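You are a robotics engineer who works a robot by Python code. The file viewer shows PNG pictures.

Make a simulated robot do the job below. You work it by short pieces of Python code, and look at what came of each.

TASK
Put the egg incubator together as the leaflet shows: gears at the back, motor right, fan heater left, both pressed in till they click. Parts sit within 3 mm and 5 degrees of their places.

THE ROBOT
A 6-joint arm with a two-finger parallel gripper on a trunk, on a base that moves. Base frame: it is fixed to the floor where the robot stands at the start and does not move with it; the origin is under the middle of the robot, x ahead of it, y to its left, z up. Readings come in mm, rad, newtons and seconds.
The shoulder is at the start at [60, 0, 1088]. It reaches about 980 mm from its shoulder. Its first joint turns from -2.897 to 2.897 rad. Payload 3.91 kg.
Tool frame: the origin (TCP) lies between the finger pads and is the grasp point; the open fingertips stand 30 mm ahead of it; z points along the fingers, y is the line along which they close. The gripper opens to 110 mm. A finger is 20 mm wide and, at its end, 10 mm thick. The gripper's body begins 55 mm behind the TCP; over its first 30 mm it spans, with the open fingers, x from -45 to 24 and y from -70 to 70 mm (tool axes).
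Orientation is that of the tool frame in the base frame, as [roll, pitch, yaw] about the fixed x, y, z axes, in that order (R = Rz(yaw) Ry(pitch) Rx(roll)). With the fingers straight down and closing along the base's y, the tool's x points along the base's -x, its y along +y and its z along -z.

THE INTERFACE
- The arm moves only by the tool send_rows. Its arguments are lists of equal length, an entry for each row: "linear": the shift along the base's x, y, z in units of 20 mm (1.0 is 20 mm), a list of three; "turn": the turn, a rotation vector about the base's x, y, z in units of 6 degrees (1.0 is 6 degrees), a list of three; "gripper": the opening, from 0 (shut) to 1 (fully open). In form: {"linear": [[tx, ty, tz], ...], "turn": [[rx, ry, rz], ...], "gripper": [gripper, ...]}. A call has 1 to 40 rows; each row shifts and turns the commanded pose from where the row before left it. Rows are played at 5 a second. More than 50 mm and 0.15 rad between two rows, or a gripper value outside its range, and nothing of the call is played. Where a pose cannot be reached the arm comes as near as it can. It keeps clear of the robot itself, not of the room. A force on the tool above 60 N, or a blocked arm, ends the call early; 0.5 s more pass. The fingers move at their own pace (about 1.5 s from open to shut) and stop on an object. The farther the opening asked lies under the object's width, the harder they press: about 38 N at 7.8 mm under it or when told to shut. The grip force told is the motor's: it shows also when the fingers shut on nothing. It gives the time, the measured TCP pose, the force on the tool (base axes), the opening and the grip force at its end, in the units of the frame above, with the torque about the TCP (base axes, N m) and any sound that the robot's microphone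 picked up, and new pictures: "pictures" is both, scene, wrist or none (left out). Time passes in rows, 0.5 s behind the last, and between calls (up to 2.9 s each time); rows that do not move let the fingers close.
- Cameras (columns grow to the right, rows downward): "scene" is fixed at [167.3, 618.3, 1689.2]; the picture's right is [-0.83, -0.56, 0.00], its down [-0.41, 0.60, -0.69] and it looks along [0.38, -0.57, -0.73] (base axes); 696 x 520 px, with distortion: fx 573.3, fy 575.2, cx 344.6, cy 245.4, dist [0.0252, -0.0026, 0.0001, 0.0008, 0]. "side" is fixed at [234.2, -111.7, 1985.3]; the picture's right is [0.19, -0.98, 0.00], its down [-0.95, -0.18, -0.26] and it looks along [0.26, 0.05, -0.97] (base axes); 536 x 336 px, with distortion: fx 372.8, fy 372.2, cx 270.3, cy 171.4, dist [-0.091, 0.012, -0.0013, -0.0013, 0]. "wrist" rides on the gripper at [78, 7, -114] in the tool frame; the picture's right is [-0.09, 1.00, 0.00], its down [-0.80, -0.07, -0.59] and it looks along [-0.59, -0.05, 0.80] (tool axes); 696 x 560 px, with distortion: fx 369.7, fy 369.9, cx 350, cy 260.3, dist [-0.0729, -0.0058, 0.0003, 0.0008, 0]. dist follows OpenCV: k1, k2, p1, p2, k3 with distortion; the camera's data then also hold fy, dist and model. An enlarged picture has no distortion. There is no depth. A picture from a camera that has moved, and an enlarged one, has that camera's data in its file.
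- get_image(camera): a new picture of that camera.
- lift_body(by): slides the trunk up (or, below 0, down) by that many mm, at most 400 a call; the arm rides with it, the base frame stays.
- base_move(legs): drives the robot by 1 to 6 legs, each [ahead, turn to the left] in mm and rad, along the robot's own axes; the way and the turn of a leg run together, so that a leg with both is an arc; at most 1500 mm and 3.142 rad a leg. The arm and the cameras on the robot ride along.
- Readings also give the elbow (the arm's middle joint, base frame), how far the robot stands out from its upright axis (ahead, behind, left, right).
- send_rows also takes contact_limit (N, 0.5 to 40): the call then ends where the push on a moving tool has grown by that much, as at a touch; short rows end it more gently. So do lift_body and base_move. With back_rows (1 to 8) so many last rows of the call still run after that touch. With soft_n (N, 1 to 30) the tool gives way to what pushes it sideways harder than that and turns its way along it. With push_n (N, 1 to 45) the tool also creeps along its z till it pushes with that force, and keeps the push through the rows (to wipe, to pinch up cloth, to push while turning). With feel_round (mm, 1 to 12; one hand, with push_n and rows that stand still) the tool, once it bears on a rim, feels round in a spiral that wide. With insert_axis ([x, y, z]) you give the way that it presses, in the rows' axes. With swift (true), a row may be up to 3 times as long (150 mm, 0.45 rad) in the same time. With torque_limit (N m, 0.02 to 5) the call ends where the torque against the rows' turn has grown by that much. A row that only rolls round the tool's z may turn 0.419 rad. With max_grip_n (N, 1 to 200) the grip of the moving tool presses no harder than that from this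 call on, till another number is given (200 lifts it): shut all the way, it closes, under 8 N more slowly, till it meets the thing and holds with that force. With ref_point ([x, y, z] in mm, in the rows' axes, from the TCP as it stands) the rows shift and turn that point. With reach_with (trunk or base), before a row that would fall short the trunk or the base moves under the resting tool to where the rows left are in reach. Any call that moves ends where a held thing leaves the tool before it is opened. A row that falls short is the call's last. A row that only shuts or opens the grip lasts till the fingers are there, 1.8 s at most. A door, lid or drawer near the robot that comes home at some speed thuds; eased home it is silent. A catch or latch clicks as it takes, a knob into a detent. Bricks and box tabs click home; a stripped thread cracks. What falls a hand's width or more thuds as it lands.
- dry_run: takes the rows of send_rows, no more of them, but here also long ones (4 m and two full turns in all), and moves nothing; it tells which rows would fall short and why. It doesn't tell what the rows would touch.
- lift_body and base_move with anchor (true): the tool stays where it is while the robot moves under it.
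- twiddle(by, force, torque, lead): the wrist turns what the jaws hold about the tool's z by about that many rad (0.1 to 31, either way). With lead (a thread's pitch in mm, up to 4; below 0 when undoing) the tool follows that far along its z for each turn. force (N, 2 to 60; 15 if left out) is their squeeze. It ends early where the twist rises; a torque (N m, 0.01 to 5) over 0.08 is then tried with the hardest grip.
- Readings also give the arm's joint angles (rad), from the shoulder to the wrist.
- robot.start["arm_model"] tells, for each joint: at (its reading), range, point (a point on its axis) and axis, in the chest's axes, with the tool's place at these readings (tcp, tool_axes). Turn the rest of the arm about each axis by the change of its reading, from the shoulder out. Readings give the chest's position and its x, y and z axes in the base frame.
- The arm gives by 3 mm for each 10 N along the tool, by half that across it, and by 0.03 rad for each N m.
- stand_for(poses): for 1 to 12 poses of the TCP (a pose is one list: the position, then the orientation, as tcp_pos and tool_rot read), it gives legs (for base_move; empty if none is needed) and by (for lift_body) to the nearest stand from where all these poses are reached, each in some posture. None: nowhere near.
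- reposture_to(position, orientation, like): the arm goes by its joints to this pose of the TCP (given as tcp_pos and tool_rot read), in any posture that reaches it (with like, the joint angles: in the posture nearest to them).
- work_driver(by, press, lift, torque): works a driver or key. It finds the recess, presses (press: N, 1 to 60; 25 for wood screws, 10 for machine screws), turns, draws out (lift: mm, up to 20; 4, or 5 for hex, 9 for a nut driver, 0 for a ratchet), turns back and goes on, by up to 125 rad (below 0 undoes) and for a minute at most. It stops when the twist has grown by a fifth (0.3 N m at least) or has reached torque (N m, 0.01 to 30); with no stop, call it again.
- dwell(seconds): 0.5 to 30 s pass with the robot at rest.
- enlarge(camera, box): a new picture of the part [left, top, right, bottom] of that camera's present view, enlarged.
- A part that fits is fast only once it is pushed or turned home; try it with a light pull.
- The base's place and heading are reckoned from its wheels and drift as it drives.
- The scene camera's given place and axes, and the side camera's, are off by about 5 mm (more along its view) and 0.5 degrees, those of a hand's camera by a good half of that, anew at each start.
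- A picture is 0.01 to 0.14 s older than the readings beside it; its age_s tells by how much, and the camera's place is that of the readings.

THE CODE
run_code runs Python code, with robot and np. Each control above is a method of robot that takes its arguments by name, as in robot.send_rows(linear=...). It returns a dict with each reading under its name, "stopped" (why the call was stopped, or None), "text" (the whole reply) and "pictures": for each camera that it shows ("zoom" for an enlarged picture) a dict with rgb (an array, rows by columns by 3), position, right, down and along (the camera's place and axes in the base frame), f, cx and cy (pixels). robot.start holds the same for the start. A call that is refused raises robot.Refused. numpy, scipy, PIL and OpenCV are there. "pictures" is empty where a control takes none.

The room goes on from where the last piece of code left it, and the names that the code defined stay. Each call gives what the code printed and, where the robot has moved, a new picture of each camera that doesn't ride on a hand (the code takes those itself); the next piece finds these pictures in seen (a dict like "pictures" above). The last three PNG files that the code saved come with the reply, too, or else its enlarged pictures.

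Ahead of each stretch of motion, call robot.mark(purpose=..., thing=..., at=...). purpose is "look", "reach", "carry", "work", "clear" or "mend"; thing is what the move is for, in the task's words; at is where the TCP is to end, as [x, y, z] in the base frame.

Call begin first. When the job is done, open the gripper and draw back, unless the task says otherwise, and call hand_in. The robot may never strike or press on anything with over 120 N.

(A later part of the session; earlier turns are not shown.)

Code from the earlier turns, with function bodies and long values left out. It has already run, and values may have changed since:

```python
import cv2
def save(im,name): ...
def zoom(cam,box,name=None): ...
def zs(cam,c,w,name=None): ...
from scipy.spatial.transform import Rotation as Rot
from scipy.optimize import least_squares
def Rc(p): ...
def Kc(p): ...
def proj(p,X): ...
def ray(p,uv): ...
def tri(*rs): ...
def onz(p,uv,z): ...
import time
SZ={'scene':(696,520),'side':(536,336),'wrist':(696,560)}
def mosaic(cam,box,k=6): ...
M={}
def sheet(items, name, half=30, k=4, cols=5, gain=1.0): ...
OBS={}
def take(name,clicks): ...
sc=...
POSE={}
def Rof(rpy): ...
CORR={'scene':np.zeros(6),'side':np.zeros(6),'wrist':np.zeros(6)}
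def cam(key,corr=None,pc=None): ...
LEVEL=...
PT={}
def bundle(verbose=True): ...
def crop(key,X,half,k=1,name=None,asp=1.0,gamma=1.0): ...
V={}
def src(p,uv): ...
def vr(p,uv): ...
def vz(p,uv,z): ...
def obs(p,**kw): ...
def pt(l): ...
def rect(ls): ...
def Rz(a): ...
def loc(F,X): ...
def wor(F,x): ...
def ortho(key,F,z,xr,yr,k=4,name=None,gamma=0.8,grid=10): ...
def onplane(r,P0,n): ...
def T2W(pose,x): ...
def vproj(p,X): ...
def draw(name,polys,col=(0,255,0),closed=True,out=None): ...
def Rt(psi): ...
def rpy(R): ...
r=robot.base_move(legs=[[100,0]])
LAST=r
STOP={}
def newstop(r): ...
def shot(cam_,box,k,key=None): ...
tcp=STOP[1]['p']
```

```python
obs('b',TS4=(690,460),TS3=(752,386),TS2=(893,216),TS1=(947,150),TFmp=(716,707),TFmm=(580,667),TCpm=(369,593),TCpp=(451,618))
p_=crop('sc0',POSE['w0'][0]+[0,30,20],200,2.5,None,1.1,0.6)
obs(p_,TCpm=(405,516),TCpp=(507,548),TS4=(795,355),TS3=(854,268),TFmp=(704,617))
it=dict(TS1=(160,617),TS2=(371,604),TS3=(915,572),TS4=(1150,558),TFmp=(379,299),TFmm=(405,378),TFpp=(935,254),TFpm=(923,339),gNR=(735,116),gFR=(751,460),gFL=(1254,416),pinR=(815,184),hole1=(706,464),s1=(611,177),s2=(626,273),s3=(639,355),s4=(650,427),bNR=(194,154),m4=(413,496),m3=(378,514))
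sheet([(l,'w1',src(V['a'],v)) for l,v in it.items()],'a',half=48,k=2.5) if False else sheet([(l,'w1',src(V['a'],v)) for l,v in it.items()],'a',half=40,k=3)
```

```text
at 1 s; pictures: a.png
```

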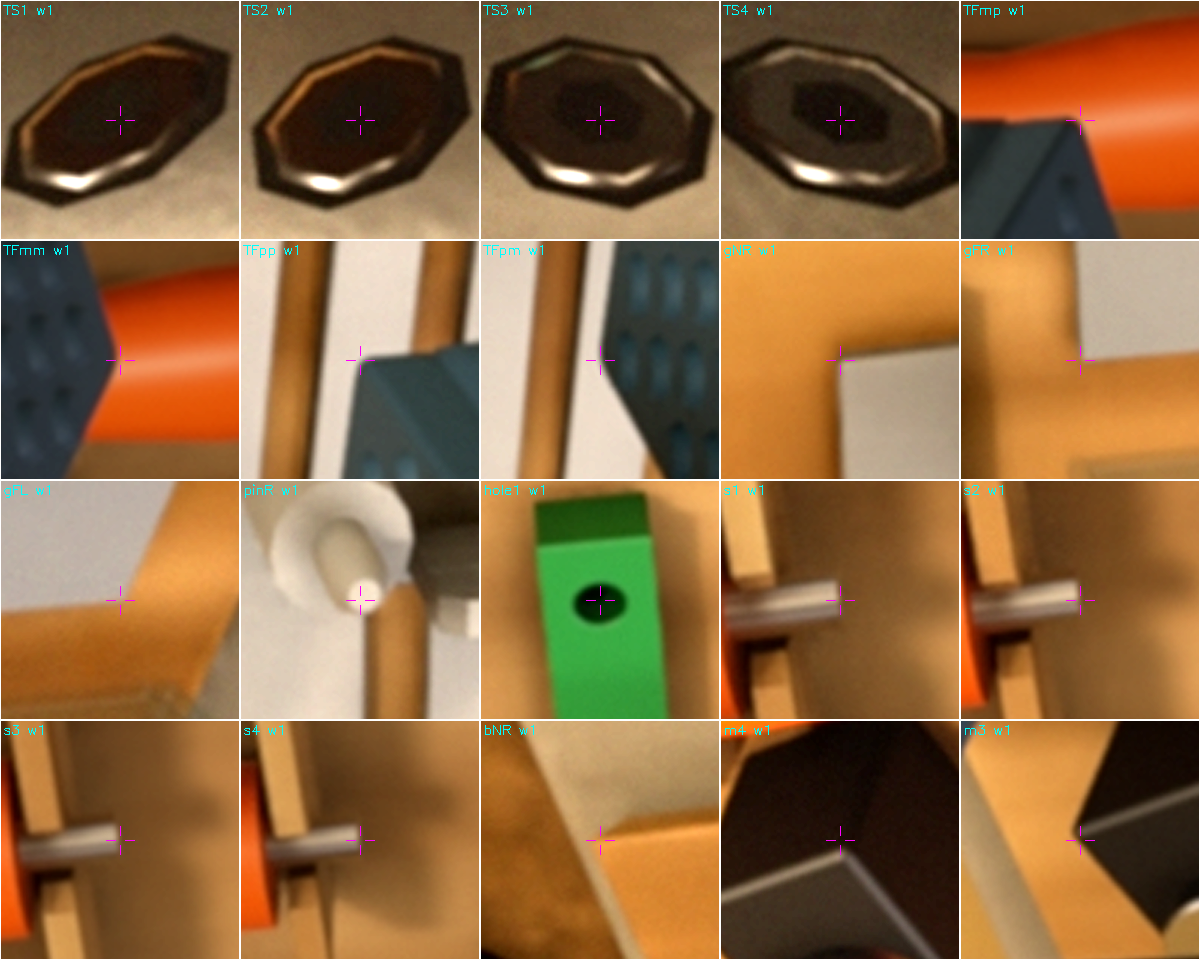

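```python
take('a',[(114,113),(358,114),(599,112),(841,112),(1079,118),(118,360),(361,360),(601,360),(840,359),(1080,362),(121,600),(364,595),(600,603),(838,598),(1080,599),(118,840),(358,839),(598,841),(843,852),(1071,832)])
for l in ['floor','bot4','ledge','bot3']+[g+i for g in 'hrqH' for i in '1234']:
    for k in ['sc0','si0']: OBS.pop((l,k),None)
RV=lambda v: Rot.from_rotvec(np.radians(v)).as_matrix()
MN_t=np.array([78,7.3,-113.6]);MN_R=RV([-27.56,-30.18,91.5])
MOUNT=np.zeros(6)
TP=dict(xs=24.,ya=26.,yb=47.,zs=-62.,fw=10.3,xc=5.5,yc=17.,zc=-45.)
TPs=dict(xs=1.0,ya=10.,yb=10.,zs=10.,fw=0.5,xc=3,yc=3.,zc=20.);TP0=dict(TP)
def toolpt(l,w,T):
    if l[1]=='S': return np.array([T['xs'],{'1':-T['yb'],'2':-T['ya'],'3':T['ya'],'4':T['yb']}[l[2]],T['zs']])
    if l[1]=='B': return np.array([-T['xs'],{'1':-T['yb'],'2':-T['ya'],'3':T['ya'],'4':T['yb']}[l[2]],T['zs']])
    sy=1 if l[2]=='p' else -1;sx=1 if l[3]=='p' else -1
    if l[1]=='F': return np.array([sx*T['fw'],sy*w/2,30.])
    return np.array([sx*T['xc'],sy*(w/2+T['yc']),T['zc']])
DP={}
def tpose(i,dp=None):
    d=(DP if dp is None else dp).get(i,np.zeros(6));return STOP[i]['p']+d[:3],RV(d[3:])@STOP[i]['R']
def cam(key,corr=None,dp=None,mount=None):
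    p=M[key];q=dict(p)
    if p['cam']=='wrist':
        m=MOUNT if mount is None else mount
        P,R=tpose(p['stop'],dp);q['position']=P+R@(MN_t+m[:3]);q['right'],q['down'],q['along']=(R@RV(m[3:])@MN_R).T;return q
    c=(corr or CORR)[p['cam']];R=Rc(p);u,_,vt=np.linalg.svd(R);R=u@vt
    q['position']=np.array(p['position'])+R.T@c[:3];q['right'],q['down'],q['along']=RV(c[3:])@R;return q
LEVEL+= [['A1','A2','A3','A4','B1','B2','B3','B4']]
FINE=set(sc)
def bundle(show=()):
    labs=sorted({l for l,k in OBS if l[0]!='T' and sum(1 for a,b in OBS if a==l)>=2})
    keys=sorted({k for l,k in OBS});st=sorted({M[k]['stop'] for k in keys});tk=list(TP)
    X0=[PT[l] if l in PT else pt(l)[0] for l in labs]
    LS={k:[l for (l,kk) in OBS if kk==k and (l in labs or l[0]=='T')] for k in keys}
    UV={k:np.array([OBS[(l,k)] for l in LS[k]]) for k in keys}
    SG={k:np.array([(1.0 if M[k]['cam']=='wrist' else 0.45)*(1 if l in FINE else 1.8) for l in LS[k]])[:,None] for k in keys}
    n1=18+len(tk);n2=n1+6*len(st)
    def un(x): return {'scene':x[:6],'side':x[6:12]},x[12:18],dict(zip(tk,x[18:n1])),dict(zip(st,x[n1:n2].reshape(-1,6))),dict(zip(labs,x[n2:].reshape(-1,3)))
    def res(x,sh=False):
        c,m,T,dp,P=un(x);r=[c['scene']/[4,4,7,.4,.4,.4],c['side']/[4,4,7,.4,.4,.4],m/[2.8,2.2,3.3,.25,.25,.25],[(T[k]-TP0[k])/TPs[k] for k in tk]]
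        PS={}
        for i in st:
            s=np.array([.7,.7,.7,.08,.08,.08]) if i else np.array([2,2,.7,.08,.08,.2]);r.append(dp[i]/s)
            PS[i]=Pp,R=tpose(i,dp)
            if 'cp' in STOP[i]:
                r.append((Pp+R@MN_t-STOP[i]['cp'])/s[:3]);r.append(Rot.from_matrix(R@MN_R@STOP[i]['cR'].T).as_rotvec(degrees=True)/s[3:])
        for k in keys:
            if not LS[k]: continue
            i=M[k]['stop'];q=cam(k,c,dp,m)
            e=proj(q,[T2W(PS[i],toolpt(l,STOP[i]['w'],T)) if l[0]=='T' else P[l] for l in LS[k]])-UV[k]
            if sh: print(k,{l:tuple(np.round(v,1).tolist()) for l,v in zip(LS[k],e) if np.abs(v).max()>1.5},'rms',round(float(np.sqrt((e**2).mean())),2))
            r.append((e/SG[k]).ravel())
        for g in LEVEL:
            z=np.array([P[l][2] for l in g if l in P])
            if len(z)>1: r.append((z-z.mean())/0.15)
        return np.concatenate(r)
    x0=np.r_[CORR['scene'],CORR['side'],MOUNT,[TP[k] for k in tk],np.ravel([DP.get(i,np.zeros(6)) for i in st]),np.ravel(X0)]
    s=least_squares(res,x0,loss='soft_l1',f_scale=2,x_scale='jac',max_nfev=25)
    c,m,T,dp,P=un(s.x);CORR.update(c);MOUNT[:]=m;TP.update(T);DP.update(dp);PT.update(P)
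    sd=np.sqrt(np.diag(np.linalg.inv(s.jac.T@s.jac)));res(s.x,True)
    print(CORR['scene'],CORR['side'],'mount',MOUNT,sd[12:18],{k:round(float(v),2) for k,v in TP.items()});print(dp)
    S=dict(zip(labs,sd[n2:].reshape(-1,3)))
    for l in show: print(l,P[l],S[l])
t0=time.time();bundle(['f1','gNR','heat','s1','bNL']);print(time.time()-t0)
cA=rect(['A1','A2','A3','A4']);cB=rect(['B1','B2','B3','B4']);rect(['gFL','gFR','gNR','gNL']);
```

```text
sc0 {} rms 0.23
sc1 {'TFmp': (-1.7, -0.6)} rms 0.68
si0 {'D1': (0.2, 3.1)} rms 0.44
w0 {'s3': (0.1, -1.5)} rms 0.69
w1 {'TFmp': (0.8, -3.7), 'TFmm': (2.0, -0.5), 'TFpp': (-1.6, -2.8), 'TFpm': (-1.7, 1.0), 'gNR': (-0.3, 1.7)} rms 1.11
[ 4.25 -4.38  5.14  0.34 -0.04 -0.57] [ 3.9  -1.7   9.75  0.05 -0.02 -0.29] mount [-1.86 -1.37  2.05  0.01 -0.03 -0.13] [0.29 0.15 0.33 0.05 0.08 0.08] {'xs': 22.9, 'ya': 24.88, 'yb': 45.3, 'zs': -63.27, 'fw': 9.78, 'xc': 5.45, 'yc': 17.23, 'zc': -48.58}
{0: array([ 0.53,  0.19, -0.08,  0.02,  0.01, -0.05]), 1: array([ 0.16,  0.34, -1.38, -0.01, -0.01, -0.01])}
f1 [556.8  339.88 878.07] [1.38 2.24 1.12]
gNR [ 424.99 -270.69  872.76] [0.62 0.61 1.1 ]
heat [ 831.5  -355.08  910.18] [1.76 1.04 1.16]
s1 [ 442.05 -328.05  887.  ] [0.64 0.62 1.05]
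bNL [401.31  33.19 868.86] [0.83 1.21 1.12]
1.3338086605072021
['A1', 'A2', 'A3', 'A4'] c [ 702.42 -372.08  889.86] len 49.07 88.2 ang -97.87 172.49 z [889.62 890.36 889.45 890.02]
['B1', 'B2', 'B3', 'B4'] c [ 731.35 -457.59  889.8 ] len 88.81 49.23 ang -82.03 -171.97 z [890.01 889.91 889.63 889.64]
['gFL', 'gFR', 'gNR', 'gNL'] c [ 520.46 -124.4   872.68] len 287.62 198.16 ang -88.57 -178.52 z [872.61 872.67 872.58 872.87]
at 1 s; pictures: none, as the robot has not moved
```

```python
TP.update(fo=0.,fz=30.);TP0.update(fo=0.,fz=30.);TPs.update(fo=0.5,fz=0.4)
def toolpt(l,w,T):
    if l[1] in 'SB': return np.array([T['xs']*(1 if l[1]=='S' else -1),{'1':-T['yb'],'2':-T['ya'],'3':T['ya'],'4':T['yb']}[l[2]],T['zs']])
    sy=1 if l[2]=='p' else -1;sx=1 if l[3]=='p' else -1
    if l[1]=='F': return np.array([sx*T['fw'],sy*(w/2+T['fo']),T['fz']])
    return np.array([sx*T['xc'],sy*(w/2+T['yc']),T['zc']])
from scipy.ndimage import gaussian_filter1d
# state: x,y,z,psi,tilt_x,tilt_y,width
CMD=np.array([403.7,-305.2,1123.3,0,0,0,110.])
def Rs(s): return RV([s[4],s[5],0])@Rt(s[3])
def W(p=None,psi=None,w=None,tilt=None,v=None,d=None): return dict(p=p,psi=psi,w=w,tilt=tilt,v=v,d=d)
def plan(wps,v=200,wv=38,smooth=0.16,hold=0):
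    S=[CMD.copy()];T=[0]
    for a in wps:
        s=S[-1].copy()
        if a['p'] is not None: s[:3]=a['p']
        if a['d'] is not None: s[:3]+=a['d']
        if a['psi'] is not None: s[3]=a['psi']
        if a['tilt'] is not None: s[4:6]=a['tilt']
        if a['w'] is not None: s[6]=a['w']
        dt=max(np.linalg.norm(s[:3]-S[-1][:3])/(a['v'] or v),np.linalg.norm(s[3:6]-S[-1][3:6])/wv,0.2)
        S.append(s);T.append(T[-1]+dt)
    S=np.array(S);pad=2*smooth;n=int(np.ceil((T[-1]+2*pad)/0.2-1e-6));tt=np.arange(-1,T[-1]+1.5,0.005)
    Y=np.array([np.interp(tt,T,S[:,j]) for j in range(7)]).T
    if smooth: Y[:,:6]=gaussian_filter1d(Y[:,:6],smooth/0.005,axis=0,mode='nearest',truncate=2)
    ts=np.linspace(-pad,T[-1]+pad,n+1);Z=np.array([np.interp(ts,tt,Y[:,j]) for j in range(7)]).T;Z[0]=S[0];Z[-1]=S[-1]
    return np.vstack([Z]+[Z[-1:]]*hold)
def rows(Z):
    return dict(linear=(np.diff(Z[:,:3],axis=0)/20).tolist(),turn=[(Rot.from_matrix(Rs(b)@Rs(a).T).as_rotvec(degrees=True)/6).tolist() for a,b in zip(Z[:-1],Z[1:])],gripper=(Z[1:,6]/110).clip(0,1).tolist())
def state_of(p,R,psi0):
    s=least_squares(lambda x:Rot.from_matrix(Rs(np.r_[0,0,0,x])@R.T).as_rotvec(degrees=True),[psi0,0,0]).x;return np.r_[p,s]
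def report(r):
    global LAST
    LAST=r;i=newstop(r);m=state_of(STOP[i]['p'],STOP[i]['R'],CMD[3]);STOP[i]['cmd']=CMD.copy()
    print('stop',i,'t',r['t'],'cmd',CMD,'meas-cmd',m-CMD[:6],'w',r['gripper_width'],'grip',r['finger_force'],'F',r['wrist_force'],'T',r['ft_torque'],'stopped',r['stopped'])
    known=('t:','tcp_pos','tool_rot','wrist_force:','ft_torque:','gripper_width','finger_force','elbow','trunk travel','robot x','stands out','chest axes')
    print(' | '.join(l for l in r['text'].split('\n') if not l.startswith(known)))
    return m
def go(wps,v=200,hold=0,smooth=0.16,dry=False,**kw):
    Z=plan(wps,v=v,hold=hold,smooth=smooth)
    if dry:
        k=int(np.ceil((len(Z)-1)/39));Zd=np.vstack([Z[:-1:k],Z[-1:]]);print(len(Z)-1,robot.dry_run(**rows(Zd))['text']);return Z
    for a in range(0,len(Z)-1,40):
        z=Z[a:a+41];r=robot.send_rows(**rows(z),**kw);CMD[:]=z[-1]
        if r['stopped']: break
    m=report(r)
    if r['stopped']: CMD[:6]=m
    return r
wps=[W([725,-454,1000],psi=-82,w=66),W([731.4,-457.6,945],v=120)]
go(wps,dry=True)
robot.mark(purpose='reach',thing='first blue tray',at=[731.4,-457.6,906])
go(wps);
k=shot('wrist',[60,0,660,330],3);crop(k,CMD[:3]+[0,0,-55],950,0.7,'a',0.55,0.6)
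k=shot('scene',[340,20,456,140],6);crop(k,CMD[:3]+[0,0,10],300,1.6,'b',1.1,0.6);
```

```text
17 every row is in reach
stop 2 t 5.2 cmd [ 731.4 -457.6  945.   -82.     0.     0.    66. ] meas-cmd [ 1.7  -0.5  -0.6  -0.37  0.22  0.06] w 66.6 grip 0.0 F [-0.3, 0.1, 0.6] T [0.01, -0.02, 0.02] stopped None
joint angles: [0.674, 1.084, 0.0, 0.841, 0.002, 1.22, 0.759] | joints allow a turn about the tool's z of: [2.094, -3.665] | chest position: [101.2, -0.4, 1087.5]
at 5 s; pictures: scene, side, a.png, b.png
```

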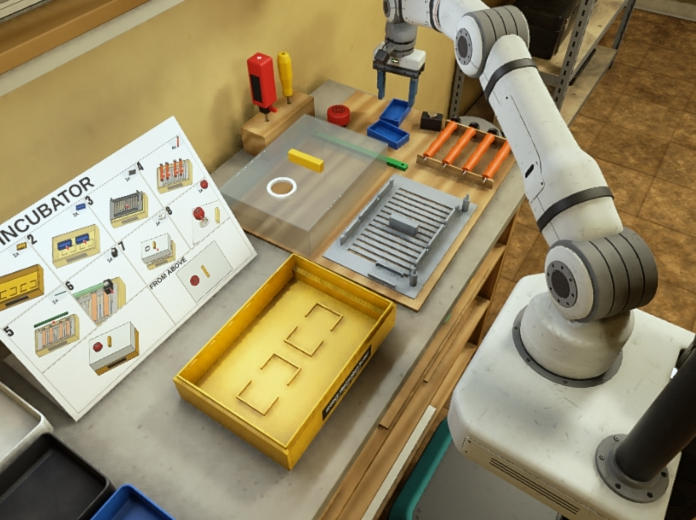

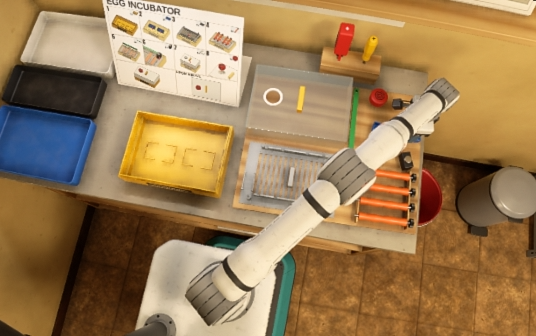

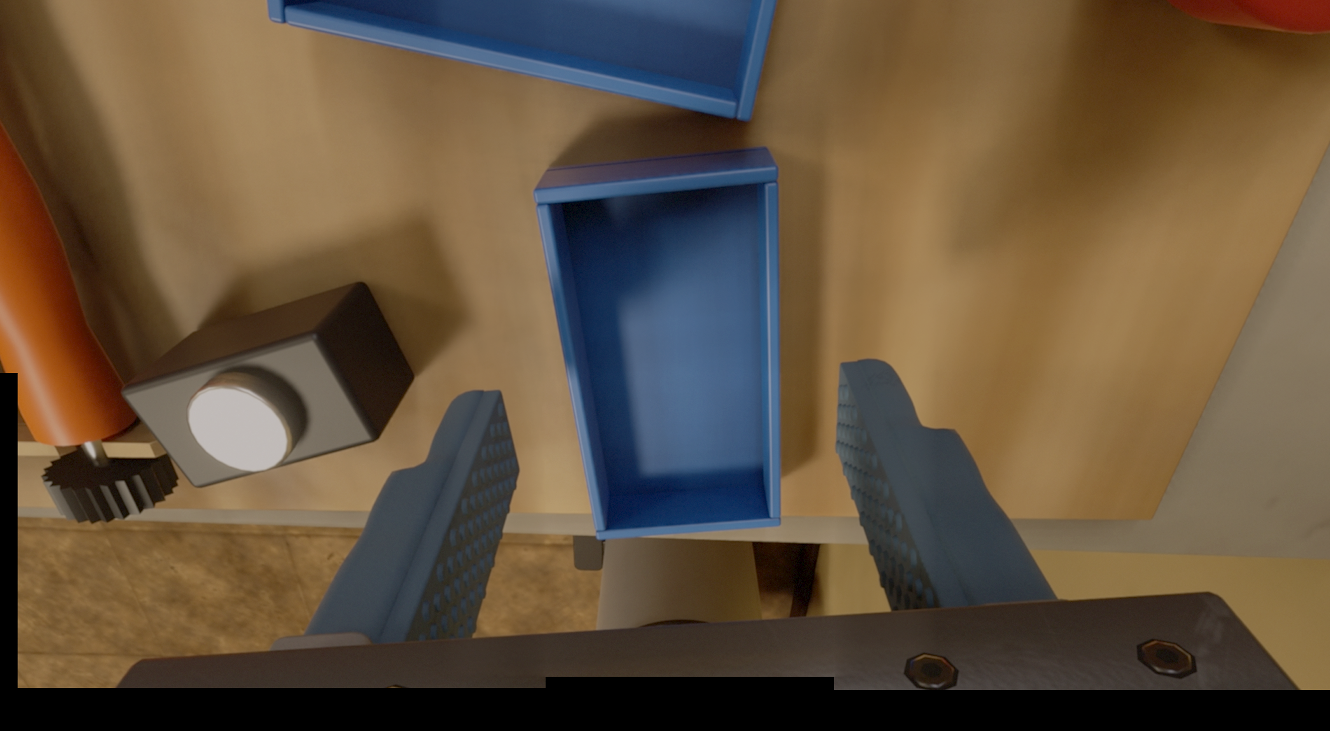

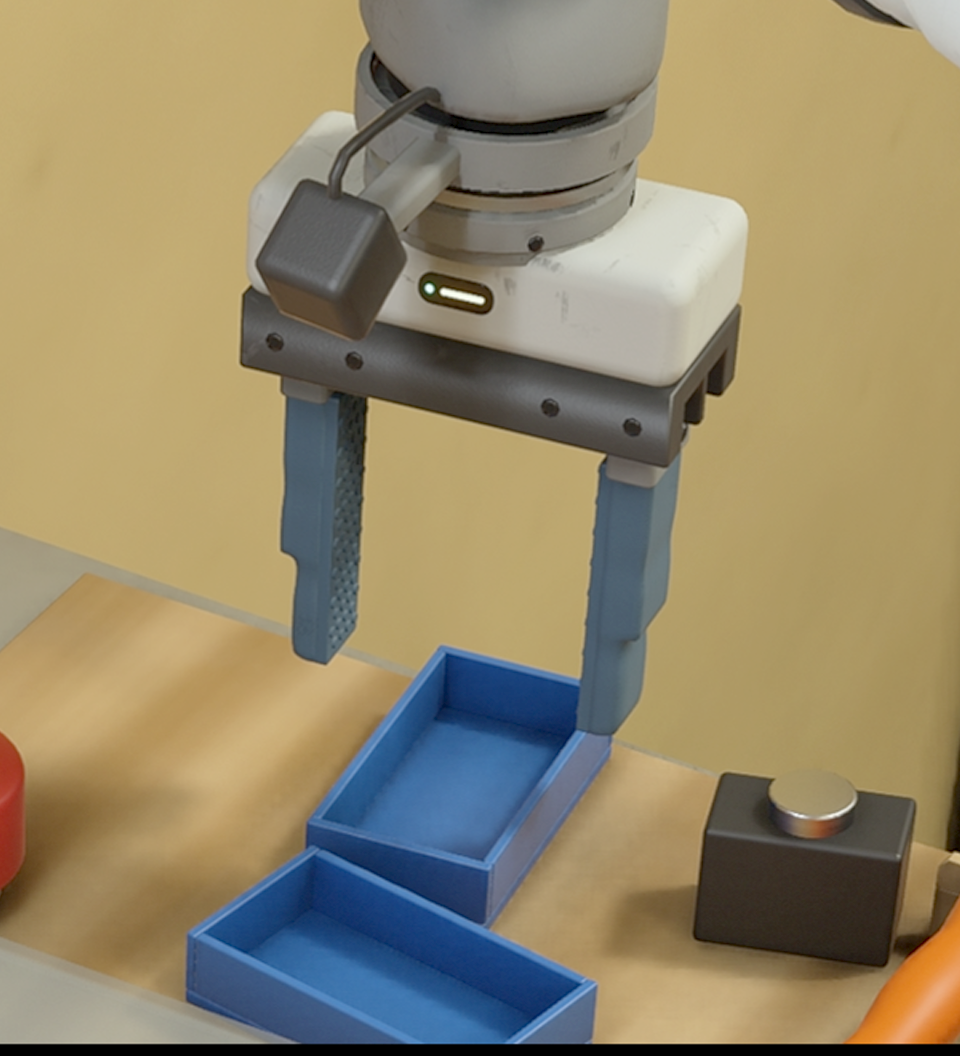

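```python
obs('a',B1=(778,167),B2=(781,526),B3=(597,540),B4=(534,190),A2=(750,121),A3=(269,21),mcap=(240,428),m1=(317,333),m2=(377,441),m3=(196,489),m4=(121,388),TFmp=(500,390),TFmm=(520,469),TFpp=(840,363),TFpm=(836,446))
obs('b',TS4=(274,342),TS3=(354,361),TS2=(550,408),TS1=(632,428),TFpp=(327,665),TFpm=(357,627))
bundle(['f1','gNR','heat','s1','bNL'])
cA=rect(['A1','A2','A3','A4']);cB=rect(['B1','B2','B3','B4']);rect(['gFL','gFR','gNR','gNL']);rect(['m1','m2','m3','m4'])
def est(i=None):
    i=len(STOP)-1 if i is None else i
    return state_of(*tpose(i),STOP[i]['cmd'][3])
print(est(),est()-CMD[:6])
a=zoom('wrist',[250,100,450,260]);print(a['position'],M['w2']['position'])
k2=mosaic('wrist',[60,0,660,330],3)
g=lambda m:cv2.cvtColor(m['rgb'],cv2.COLOR_RGB2GRAY)[100:500,600:1300].astype(np.float32)
print(cv2.phaseCorrelate(g(k2),g(M['w2'])))
```

```text
sc0 {} rms 0.29
sc1 {'TFmp': (-2.4, -0.6)} rms 0.75
sc2 {} rms 0.3
si0 {'D1': (0.2, 3.1)} rms 0.46
w0 {'s3': (0.1, -1.8)} rms 0.74
w1 {'TFmp': (0.3, -1.7), 'gNR': (-0.1, 1.9), 'm4': (2.1, 0.2)} rms 0.8
w2 {'A3': (1.7, -1.4), 'm2': (0.6, -1.8), 'm4': (-0.3, 3.1), 'TFmp': (1.0, -2.0), 'TFpp': (0.1, -1.8)} rms 1.06
[ 2.33 -2.63 -0.38  0.28 -0.06 -0.63] [ 1.45 -2.14  4.3   0.03 -0.11 -0.33] mount [-0.82 -1.24  0.87  0.04 -0.12 -0.11] [0.28 0.13 0.52 0.04 0.06 0.07] {'xs': 23.27, 'ya': 25.16, 'yb': 45.82, 'zs': -63.98, 'fw': 9.7, 'xc': 5.48, 'yc': 16.88, 'zc': -48.72, 'fo': 0.69, 'fz': 30.0}
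{0: array([-0.16,  0.06, -0.08,  0.02,  0.02, -0.09]), 1: array([ 0.12,  0.06, -1.35, -0.01,  0.  , -0.03]), 2: array([-0.58,  2.18, -0.36, -0.08, -0.03,  0.1 ])}
f1 [558.13 342.93 877.25] [1.02 1.36 0.74]
gNR [ 425.09 -270.82  872.  ] [0.48 0.51 0.67]
heat [ 833.77 -356.13  909.95] [0.75 0.73 0.75]
s1 [ 442.19 -328.54  886.31] [0.45 0.49 0.65]
bNL [401.54  34.82 868.01] [0.69 0.87 0.69]
['A1', 'A2', 'A3', 'A4'] c [ 703.99 -373.18  889.41] len 49.47 89.05 ang -97.89 172.3 z [889.2  889.53 889.41 889.51]
['B1', 'B2', 'B3', 'B4'] c [ 733.08 -459.3   889.3 ] len 89.36 49.54 ang -82.06 -171.99 z [889.48 889.42 889.19 889.1 ]
['gFL', 'gFR', 'gNR', 'gNL'] c [ 521.19 -123.8   871.97] len 289.28 199.24 ang -88.61 -178.58 z [871.99 872.09 871.75 872.07]
['m1', 'm2', 'm3', 'm4'] c [ 638.64 -466.41  901.97] len 26.35 48.65 ang -71.43 -161.05 z [901.62 902.53 901.88 901.85]
[ 732.52 -455.92  944.04  -82.27    0.14    0.03] [ 1.12  1.68 -0.96 -0.27  0.14  0.03]
[ 728.4 -377.  1057.6] [ 728.4 -377.  1057.6]
((-0.009246901658116258, 0.008644892330096354), 0.9528512698279487)
at 5 s; pictures: 150_zoom.png, 151_zoom.png, 152_zoom.png
```

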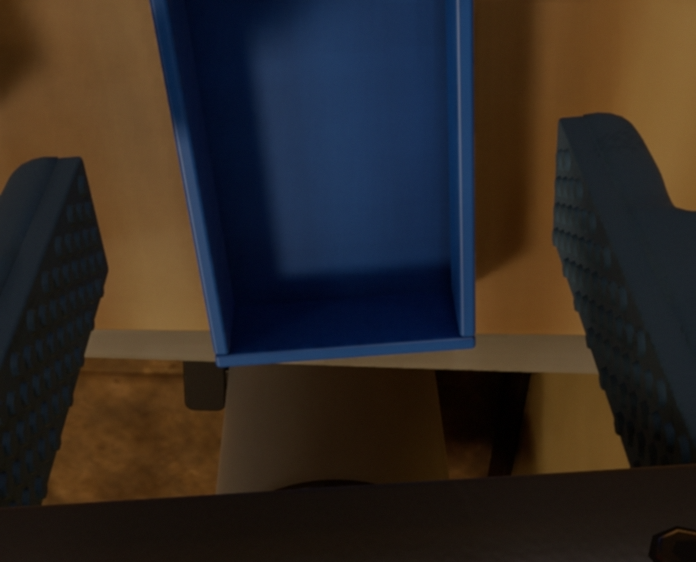

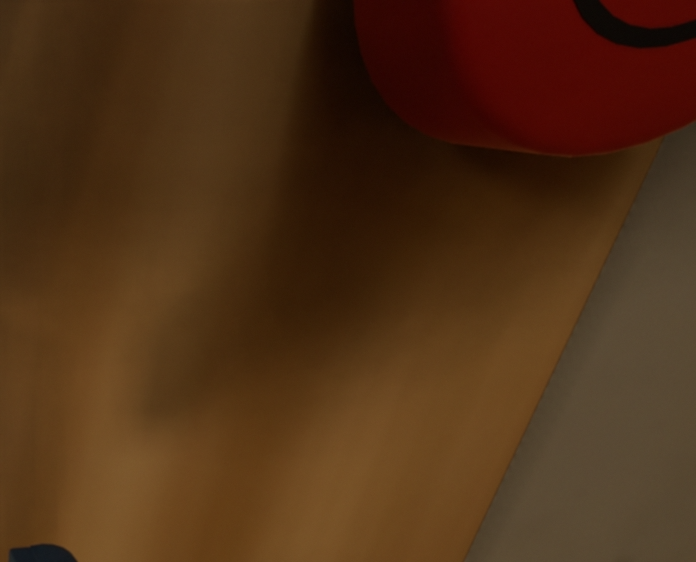

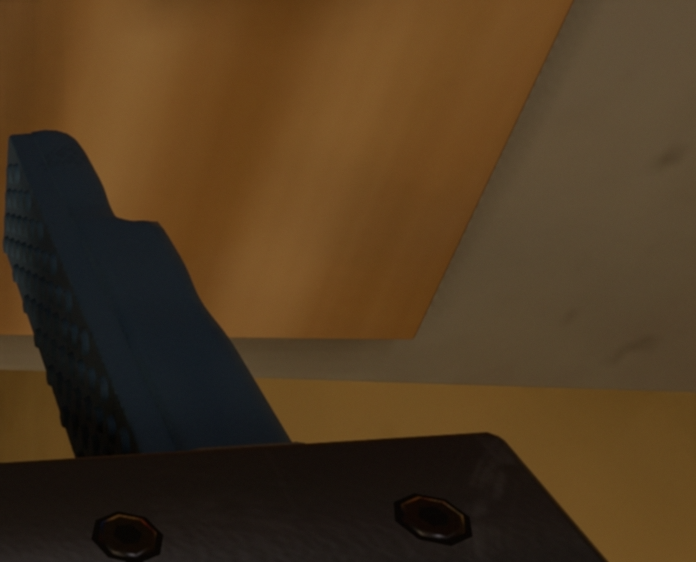

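```python
def tiny(): save(np.zeros((8,8,3),np.uint8),'n.png')
e=est();d=np.r_[cB[:2],904.5]-e[:3]
go([W(d=[d[0],d[1],-15],psi=CMD[3]+0.2,w=62),W(d=[0,0,d[2]+15],w=60)],v=90)
def grip(w,n=1,**kw):
    CMD[6]=w;r=robot.send_rows(linear=[[0,0,0]]*n,turn=[[0,0,0]]*n,gripper=[w/110]*n,**kw);report(r);return r
grip(45,2)
k=shot('wrist',[180,40,520,320],3);crop(k,CMD[:3]+[0,0,-15],450,1.1,'a',1,0.6);
```

```text
stop 3 t 6.5 cmd [ 731.96 -460.98  905.46  -81.8     0.      0.     60.  ] meas-cmd [ 0.64  0.28  1.04  0.12  0.18 -0.07] w 60.5 grip 0.1 F [0.1, 0.5, 0.4] T [0.03, -0.02, 0.01] stopped None
joint angles: [0.677, 1.134, 0.0, 0.845, 0.002, 1.166, 0.747] | joints allow a turn about the tool's z of: [2.269, -3.665] | chest position: [101.3, -0.5, 1087.5]
stop 4 t 7.5 cmd [ 731.96 -460.98  905.46  -81.8     0.      0.     45.  ] meas-cmd [-0.16  0.98 -0.36  0.12  0.18 -0.07] w 49.3 grip 18.4 F [-0.4, 0.1, 0.9] T [0.0, 0.01, 0.02] stopped None
mean force: [0.18, 0.11, 0.04] | joint angles: [0.677, 1.136, 0.0, 0.843, 0.002, 1.166, 0.747] | joints allow a turn about the tool's z of: [2.269, -3.665] | chest position: [101.1, -0.4, 1087.5]
at 8 s; pictures: scene, side, a.png
```

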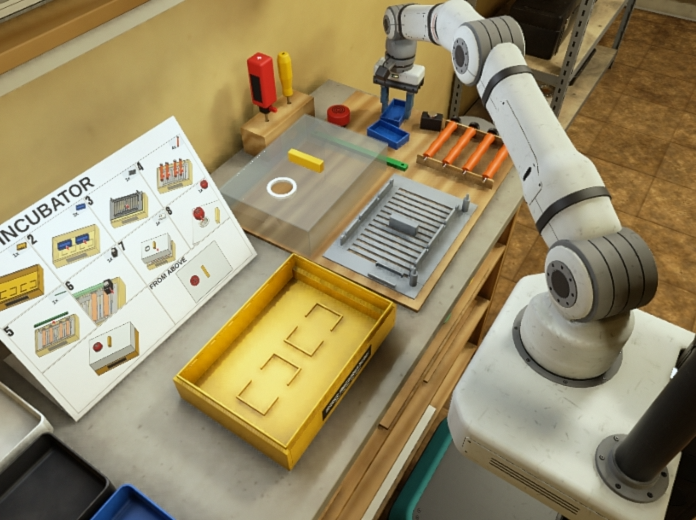

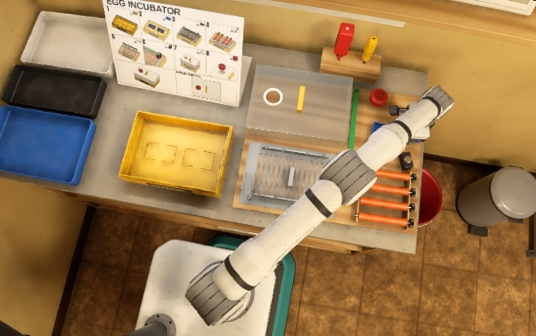

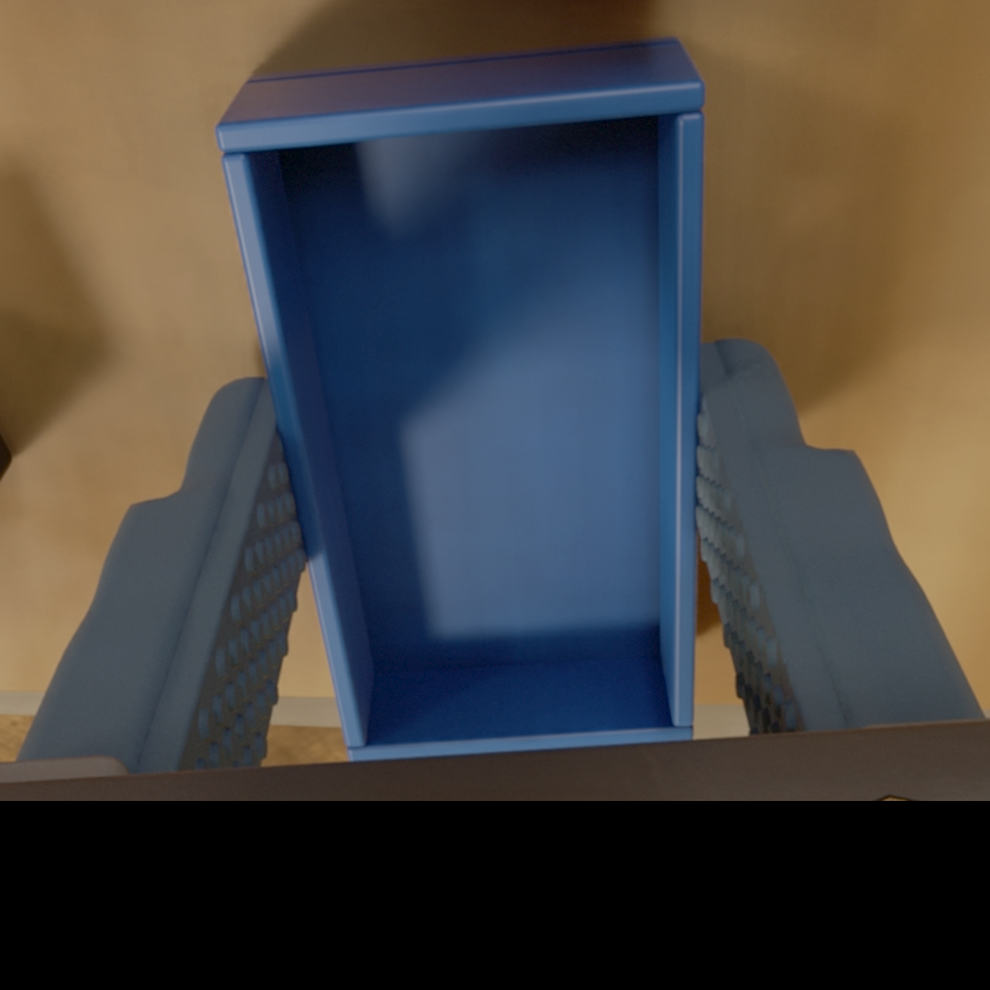

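```python
def intool(p,uv,zt):
    p=V[p] if isinstance(p,str) else p
    P,R=tpose(M[p['src']]['stop']);return (onplane(vr(p,uv),P+R[:,2]*zt,R[:,2])-P)@R
for uv in [(215,124),(706,80),(347,748),(693,726)]: print(intool('a',uv,15.2))
fL=rect(['f1','f3','f4','f2']);fR=rect(['f5','f7','f8','f6'])
robot.mark(purpose='carry',thing='first blue tray',at=[fL[0],fL[1],908])
wps=[W(d=[0,0,45],v=120),W([705,-400,1010]),W([fL[0]+8,fL[1]-35,1010],psi=-89.5,v=230),W([fL[0],fL[1],965]),W([fL[0],fL[1],922],v=100)]
go(wps,dry=True);go(wps)
k=shot('wrist',[100,0,600,330],3);crop(k,CMD[:3]+[0,10,-40],700,0.9,'a',0.7,0.7)
def shotat(c,X,k=6,n=1,key=None):
    uv=proj(cam(c+'_full'),X)[0];W_,H_=SZ[c];w=W_/k*n;h=H_/k*n
    return shot(c,[uv[0]-w/2,uv[1]-h/2,uv[0]+w/2,uv[1]+h/2],k,key)
k=shotat('scene',CMD[:3]+[0,0,10],n=1.7);crop(k,CMD[:3]+[0,0,10],350,1.5,'b',1,0.7);
```

```text
[ 44.84 -24.64  15.2 ]
[44.81 24.8  15.2 ]
[-41.89 -24.7   15.2 ]
[-41.84  24.68  15.2 ]
['f1', 'f3', 'f4', 'f2'] c [530.02 294.35 877.14] len 96.54 56.64 ang -89.57 -179.49 z [877.33 877.39 877.13 876.7 ]
['f5', 'f7', 'f8', 'f6'] c [530.9  170.51 877.32] len 96.44 56.74 ang -89.56 -179.45 z [877.21 877.61 877.35 877.09]
26 every row is in reach
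stop 5 t 13.1 cmd [530.02 294.35 922.   -89.5    0.     0.    45.  ] meas-cmd [-1.72 -0.85 -0.4   0.08 -0.    0.15] w 49.3 grip 18.1 F [-0.3, -0.1, 0.3] T [0.0, -0.02, 0.0] stopped None
joint angles: [-0.675, 0.529, 0.0, 2.026, 0.002, 0.588, 2.232] | joints allow a turn about the tool's z of: [0.698, -5.236] | chest position: [101.1, -0.3, 1087.5]
at 13 s; pictures: scene, side, a.png, b.png
```

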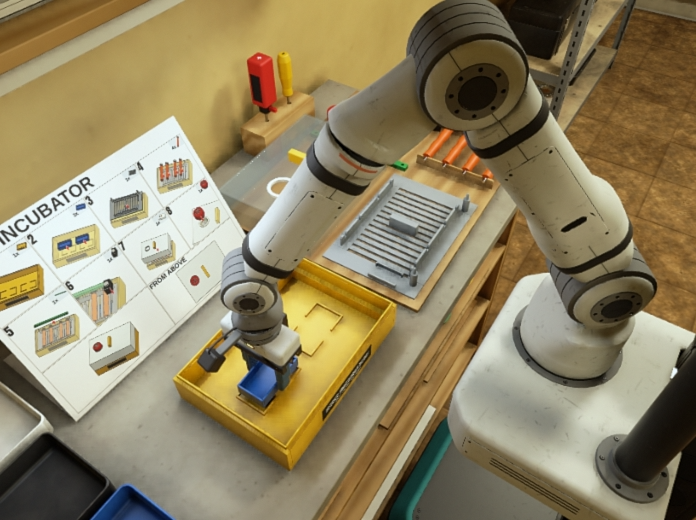

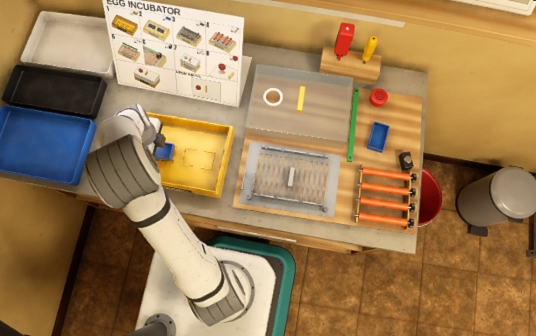

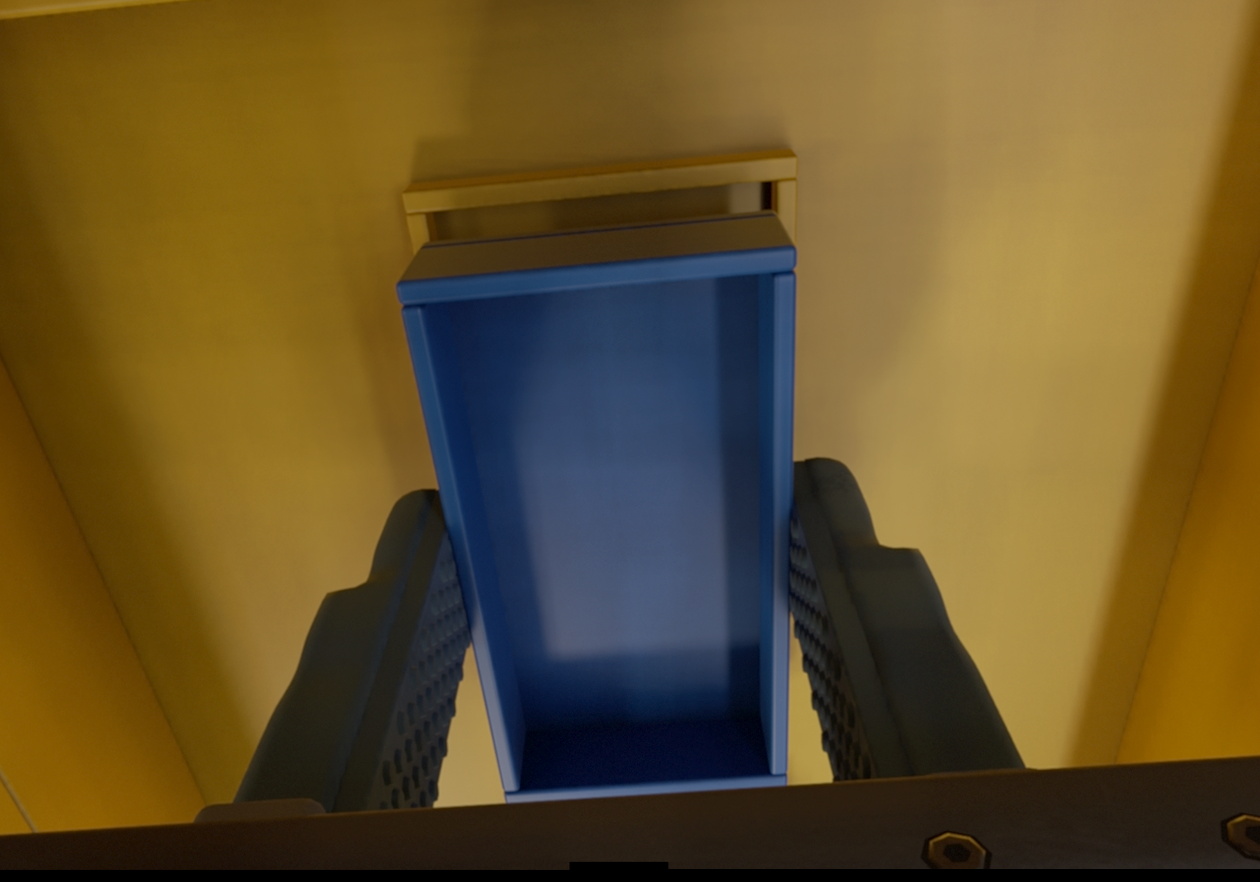

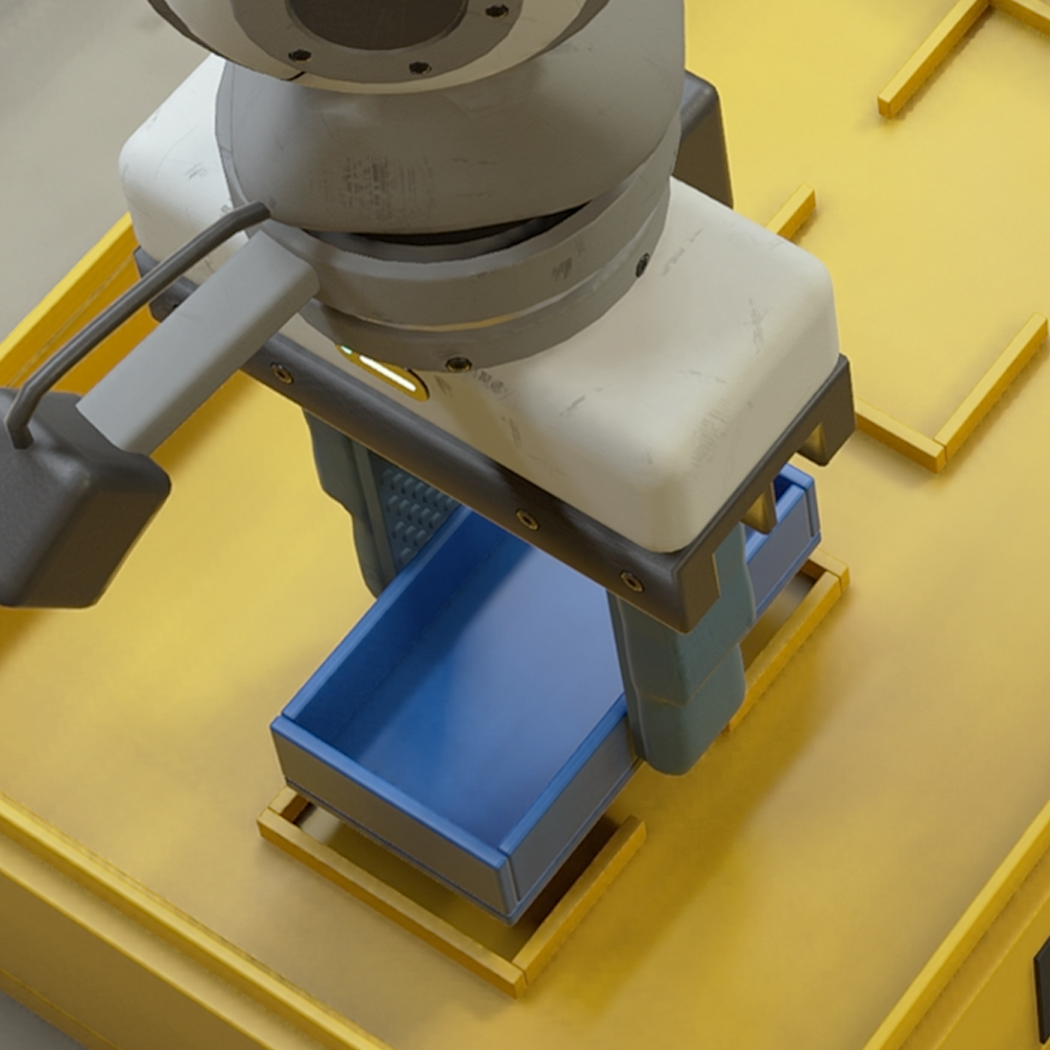

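```python
obs('a',f1=(798,155),f2=(401,193),u1=(797,246),u2=(395,282))
obs('b',TS1=(631,581),TS2=(528,519),TS3=(282,373),u1=(270,726),u2=(499,870),f1=(257,820),f2=(516,982),f4=(849,565),f6=(936,458))
print(intool('a',(797,246),15.2),intool('a',(395,282),15.2))
bundle(['f1','gNR','heat','s1','bNL'])
fL=rect(['f1','f3','f4','f2']);fR=rect(['f5','f7','f8','f6']);e=est();print(e,e-CMD[:6])
P,R=tpose(5)
for l in ['u1','u2','f1','f2']: print(l,(PT[l]-P)@R)
print('inner',intool('a',(776,180),44.3),intool('a',(425,213),44.3));tiny()
```

```text
[44.77 24.76 15.2 ] [ 44.81 -24.72  15.2 ]
sc0 {} rms 0.31
sc1 {'TFmp': (-2.5, -0.6)} rms 0.75
sc2 {} rms 0.3
sc5 {} rms 0.34
si0 {'D1': (0.2, 3.1)} rms 0.46
w0 {'s3': (0.1, -1.8)} rms 0.74
w1 {'TS4': (-0.2, 1.5), 'TFmp': (0.2, -1.9), 'gNR': (-0.1, 1.8), 'm4': (2.1, 0.2)} rms 0.84
w2 {'A3': (1.7, -1.4), 'm2': (0.6, -1.8), 'm4': (-0.3, 3.1), 'TFmp': (0.9, -2.1), 'TFpp': (0.2, -1.6)} rms 1.06
w5 {} rms 0.25
[ 3.47 -2.05 -1.67  0.28 -0.01 -0.58] [ 1.16 -1.55  3.42  0.02 -0.1  -0.26] mount [-0.73 -1.3   0.76  0.03 -0.12 -0.16] [0.25 0.12 0.48 0.04 0.06 0.05] {'xs': 23.35, 'ya': 25.17, 'yb': 45.81, 'zs': -64.09, 'fw': 9.71, 'xc': 5.49, 'yc': 16.43, 'zc': -48.51, 'fo': 0.74, 'fz': 30.0}
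{0: array([-0.55, -0.04, -0.04,  0.02,  0.02, -0.07]), 1: array([-0.16,  0.08, -1.3 , -0.01,  0.01, -0.02]), 2: array([-0.48,  2.45, -0.41, -0.07, -0.03,  0.1 ]), 5: array([ 0.58,  0.14,  0.14, -0.  , -0.05,  0.07])}
f1 [557.13 343.66 877.17] [0.5  0.53 0.61]
gNR [ 424.75 -270.73  871.92] [0.39 0.42 0.57]
heat [ 833.85 -355.63  909.93] [0.55 0.59 0.71]
s1 [ 441.93 -328.46  886.25] [0.4  0.44 0.57]
bNL [400.82  35.11 867.92] [0.39 0.41 0.59]
['f1', 'f3', 'f4', 'f2'] c [529.04 294.94 877.2 ] len 96.6 56.88 ang -89.49 -179.31 z [877.11 877.3  877.26 877.13]
['f5', 'f7', 'f8', 'f6'] c [530.13 171.06 877.21] len 96.52 56.78 ang -89.49 -179.39 z [877.13 877.54 877.28 876.89]
[528.88 293.64 921.74 -89.35  -0.     0.1 ] [-1.13 -0.71 -0.26  0.15 -0.    0.1 ]
u1 [44.57 24.91 16.28]
u2 [ 44.68 -24.95  15.97]
f1 [49.69 28.85 44.58]
f2 [ 49.51 -28.13  44.66]
inner [46.73 25.83 44.3 ] [ 46.68 -25.26  44.3 ]
at 13 s; pictures: n.png
```

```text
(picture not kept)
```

```python
r=go([W(d=[0.3,1.3,-3],psi=CMD[3]-0.05),W(d=[0,0,-9],v=18),W(d=[0,0,-4],v=7)],v=18,smooth=0.08,contact_limit=3)
k=shotat('scene',CMD[:3]+[0,20,-30]);crop(k,CMD[:3]+[0,20,-30],250,1.6,'a',0.8,0.7);
```

```text
stop 6 t 15.1 cmd [530.32 295.65 906.   -89.55   0.     0.    45.  ] meas-cmd [-0.92 -0.55  2.1   0.13  0.11  0.15] w 49.3 grip 18.5 F [-1.1, 0.4, 1.5] T [0.05, -0.03, 0.03] stopped stopped in row 7: the force on the tool changed by as much as was asked; the commanded pose now lies on the row's line, as far along as the tool got
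joint angles: [-0.677, 0.56, 0.0, 2.025, 0.003, 0.557, 2.232] | joints allow a turn about the tool's z of: [0.698, -5.236] | chest position: [101.3, 0.2, 1086.7] | stopped in row 7: the force on the tool changed by as much as was asked; the commanded pose now lies on the row's line, as far along as the tool got
at 15 s; pictures: scene, side, a.png
```

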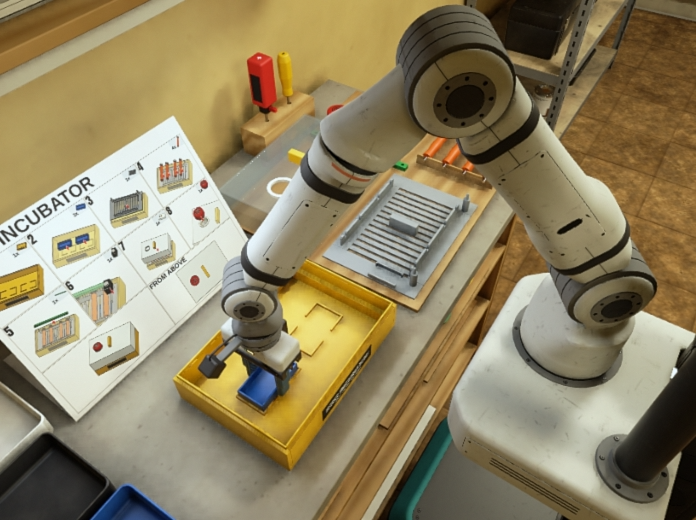

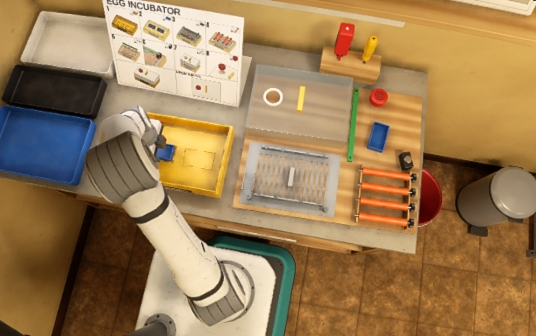

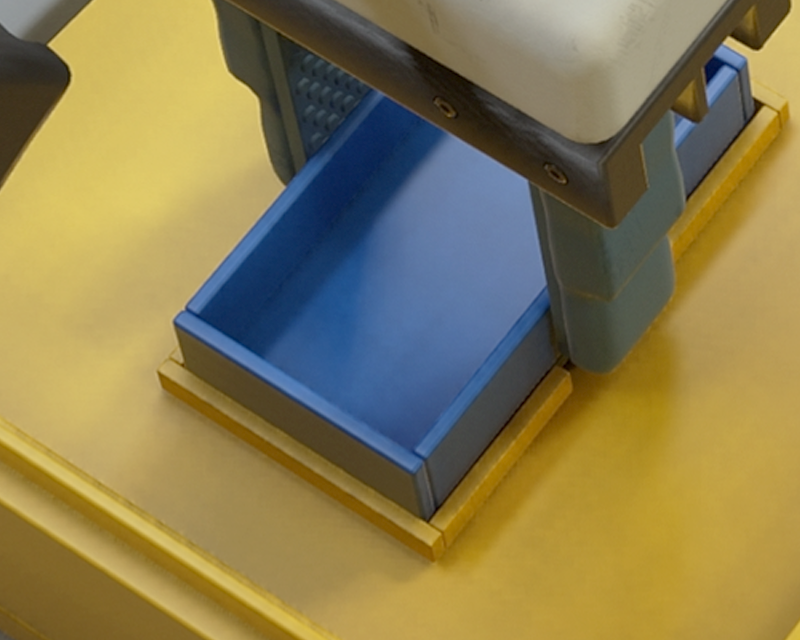

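```python
def go(wps,v=200,hold=0,smooth=0.16,dry=False,pre=None,**kw):
    Z=plan(wps,v=v,hold=hold,smooth=smooth)
    if dry:
        k=int(np.ceil((len(Z)-1)/39));Zd=np.vstack([Z[:-1:k],Z[-1:]]);print(len(Z)-1,robot.dry_run(**rows(Zd))['text']);return Z
    for a in range(0,len(Z)-1,40):
        z=Z[a:a+41];r=robot.send_rows(**rows(z),**kw);CMD[:]=z[-1]
        if r['stopped']:
            zz=np.array([np.interp(np.linspace(0,len(z)-1,2000),np.arange(len(z)),z[:,j]) for j in range(7)]).T
            CMD[:]=zz[np.argmin(np.linalg.norm(zz[:,:3]-r['tcp_pos'],axis=1))];break
    report(r);return r
CMD[:]=[530.32,295.65,907.7,-89.55,0,0,45]
cA=rect(['A1','A2','A3','A4']);tg=np.r_[cA[:2],905.0]-[1.0,1.6,-0.6]
robot.mark(purpose='clear',thing='first blue tray',at=[530,295,990])
grip(60)
robot.mark(purpose='reach',thing='second blue tray',at=tg.tolist())
wps=[W(d=[0,0,60],v=150),W([538,260,1005]),W([tg[0]-15,tg[1]+35,1005],psi=-7.6,w=64,v=230),W([tg[0],tg[1],955]),W(tg,w=62,v=100)]
go(wps);grip(45,1)
k=shot('wrist',[180,40,520,320],3);crop(k,CMD[:3]+[-10,0,-15],400,0.8,'a',1,0.6);
```

```text
['A1', 'A2', 'A3', 'A4'] c [ 703.99 -372.85  889.36] len 49.52 89.13 ang -97.81 172.37 z [889.15 889.47 889.35 889.46]
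stop 7 t 15.6 cmd [530.32 295.65 907.7  -89.55   0.     0.    60.  ] meas-cmd [-0.82 -0.55  0.1   0.13  0.11  0.15] w 60.3 grip 0.0 F [0.0, 0.1, 0.3] T [-0.01, -0.04, 0.02] stopped None
mean force: [-0.16, -0.09, 0.17] | joint angles: [-0.677, 0.56, 0.0, 2.025, 0.003, 0.557, 2.231] | joints allow a turn about the tool's z of: [0.698, -5.236] | chest position: [101.4, 0.3, 1086.7]
stop 8 t 20.8 cmd [ 702.99 -374.45  905.6    -7.6     0.      0.     62.  ] meas-cmd [-0.79  1.55  1.3  -0.4  -0.06 -0.17] w 62.9 grip 0.1 F [0.6, 0.6, 1.2] T [0.01, -0.03, 0.0] stopped None
joint angles: [0.602, 0.908, 0.0, 1.311, 0.002, 0.922, -0.468] | joints allow a turn about the tool's z of: [3.491, -2.443] | chest position: [101.4, 0.2, 1086.7]
stop 9 t 22.1 cmd [ 702.99 -374.45  905.6    -7.6     0.      0.     45.  ] meas-cmd [ 0.41  0.95  1.2  -0.4  -0.06 -0.17] w 49.1 grip 18.4 F [-0.2, -0.2, 2.1] T [0.0, -0.02, -0.01] stopped None
mean force: [0.06, -0.12, 0.04] | joint angles: [0.602, 0.906, 0.0, 1.309, 0.0, 0.923, -0.468] | joints allow a turn about the tool's z of: [3.491, -2.443] | chest position: [101.4, 0.2, 1086.7]
at 22 s; pictures: scene, side, a.png
```

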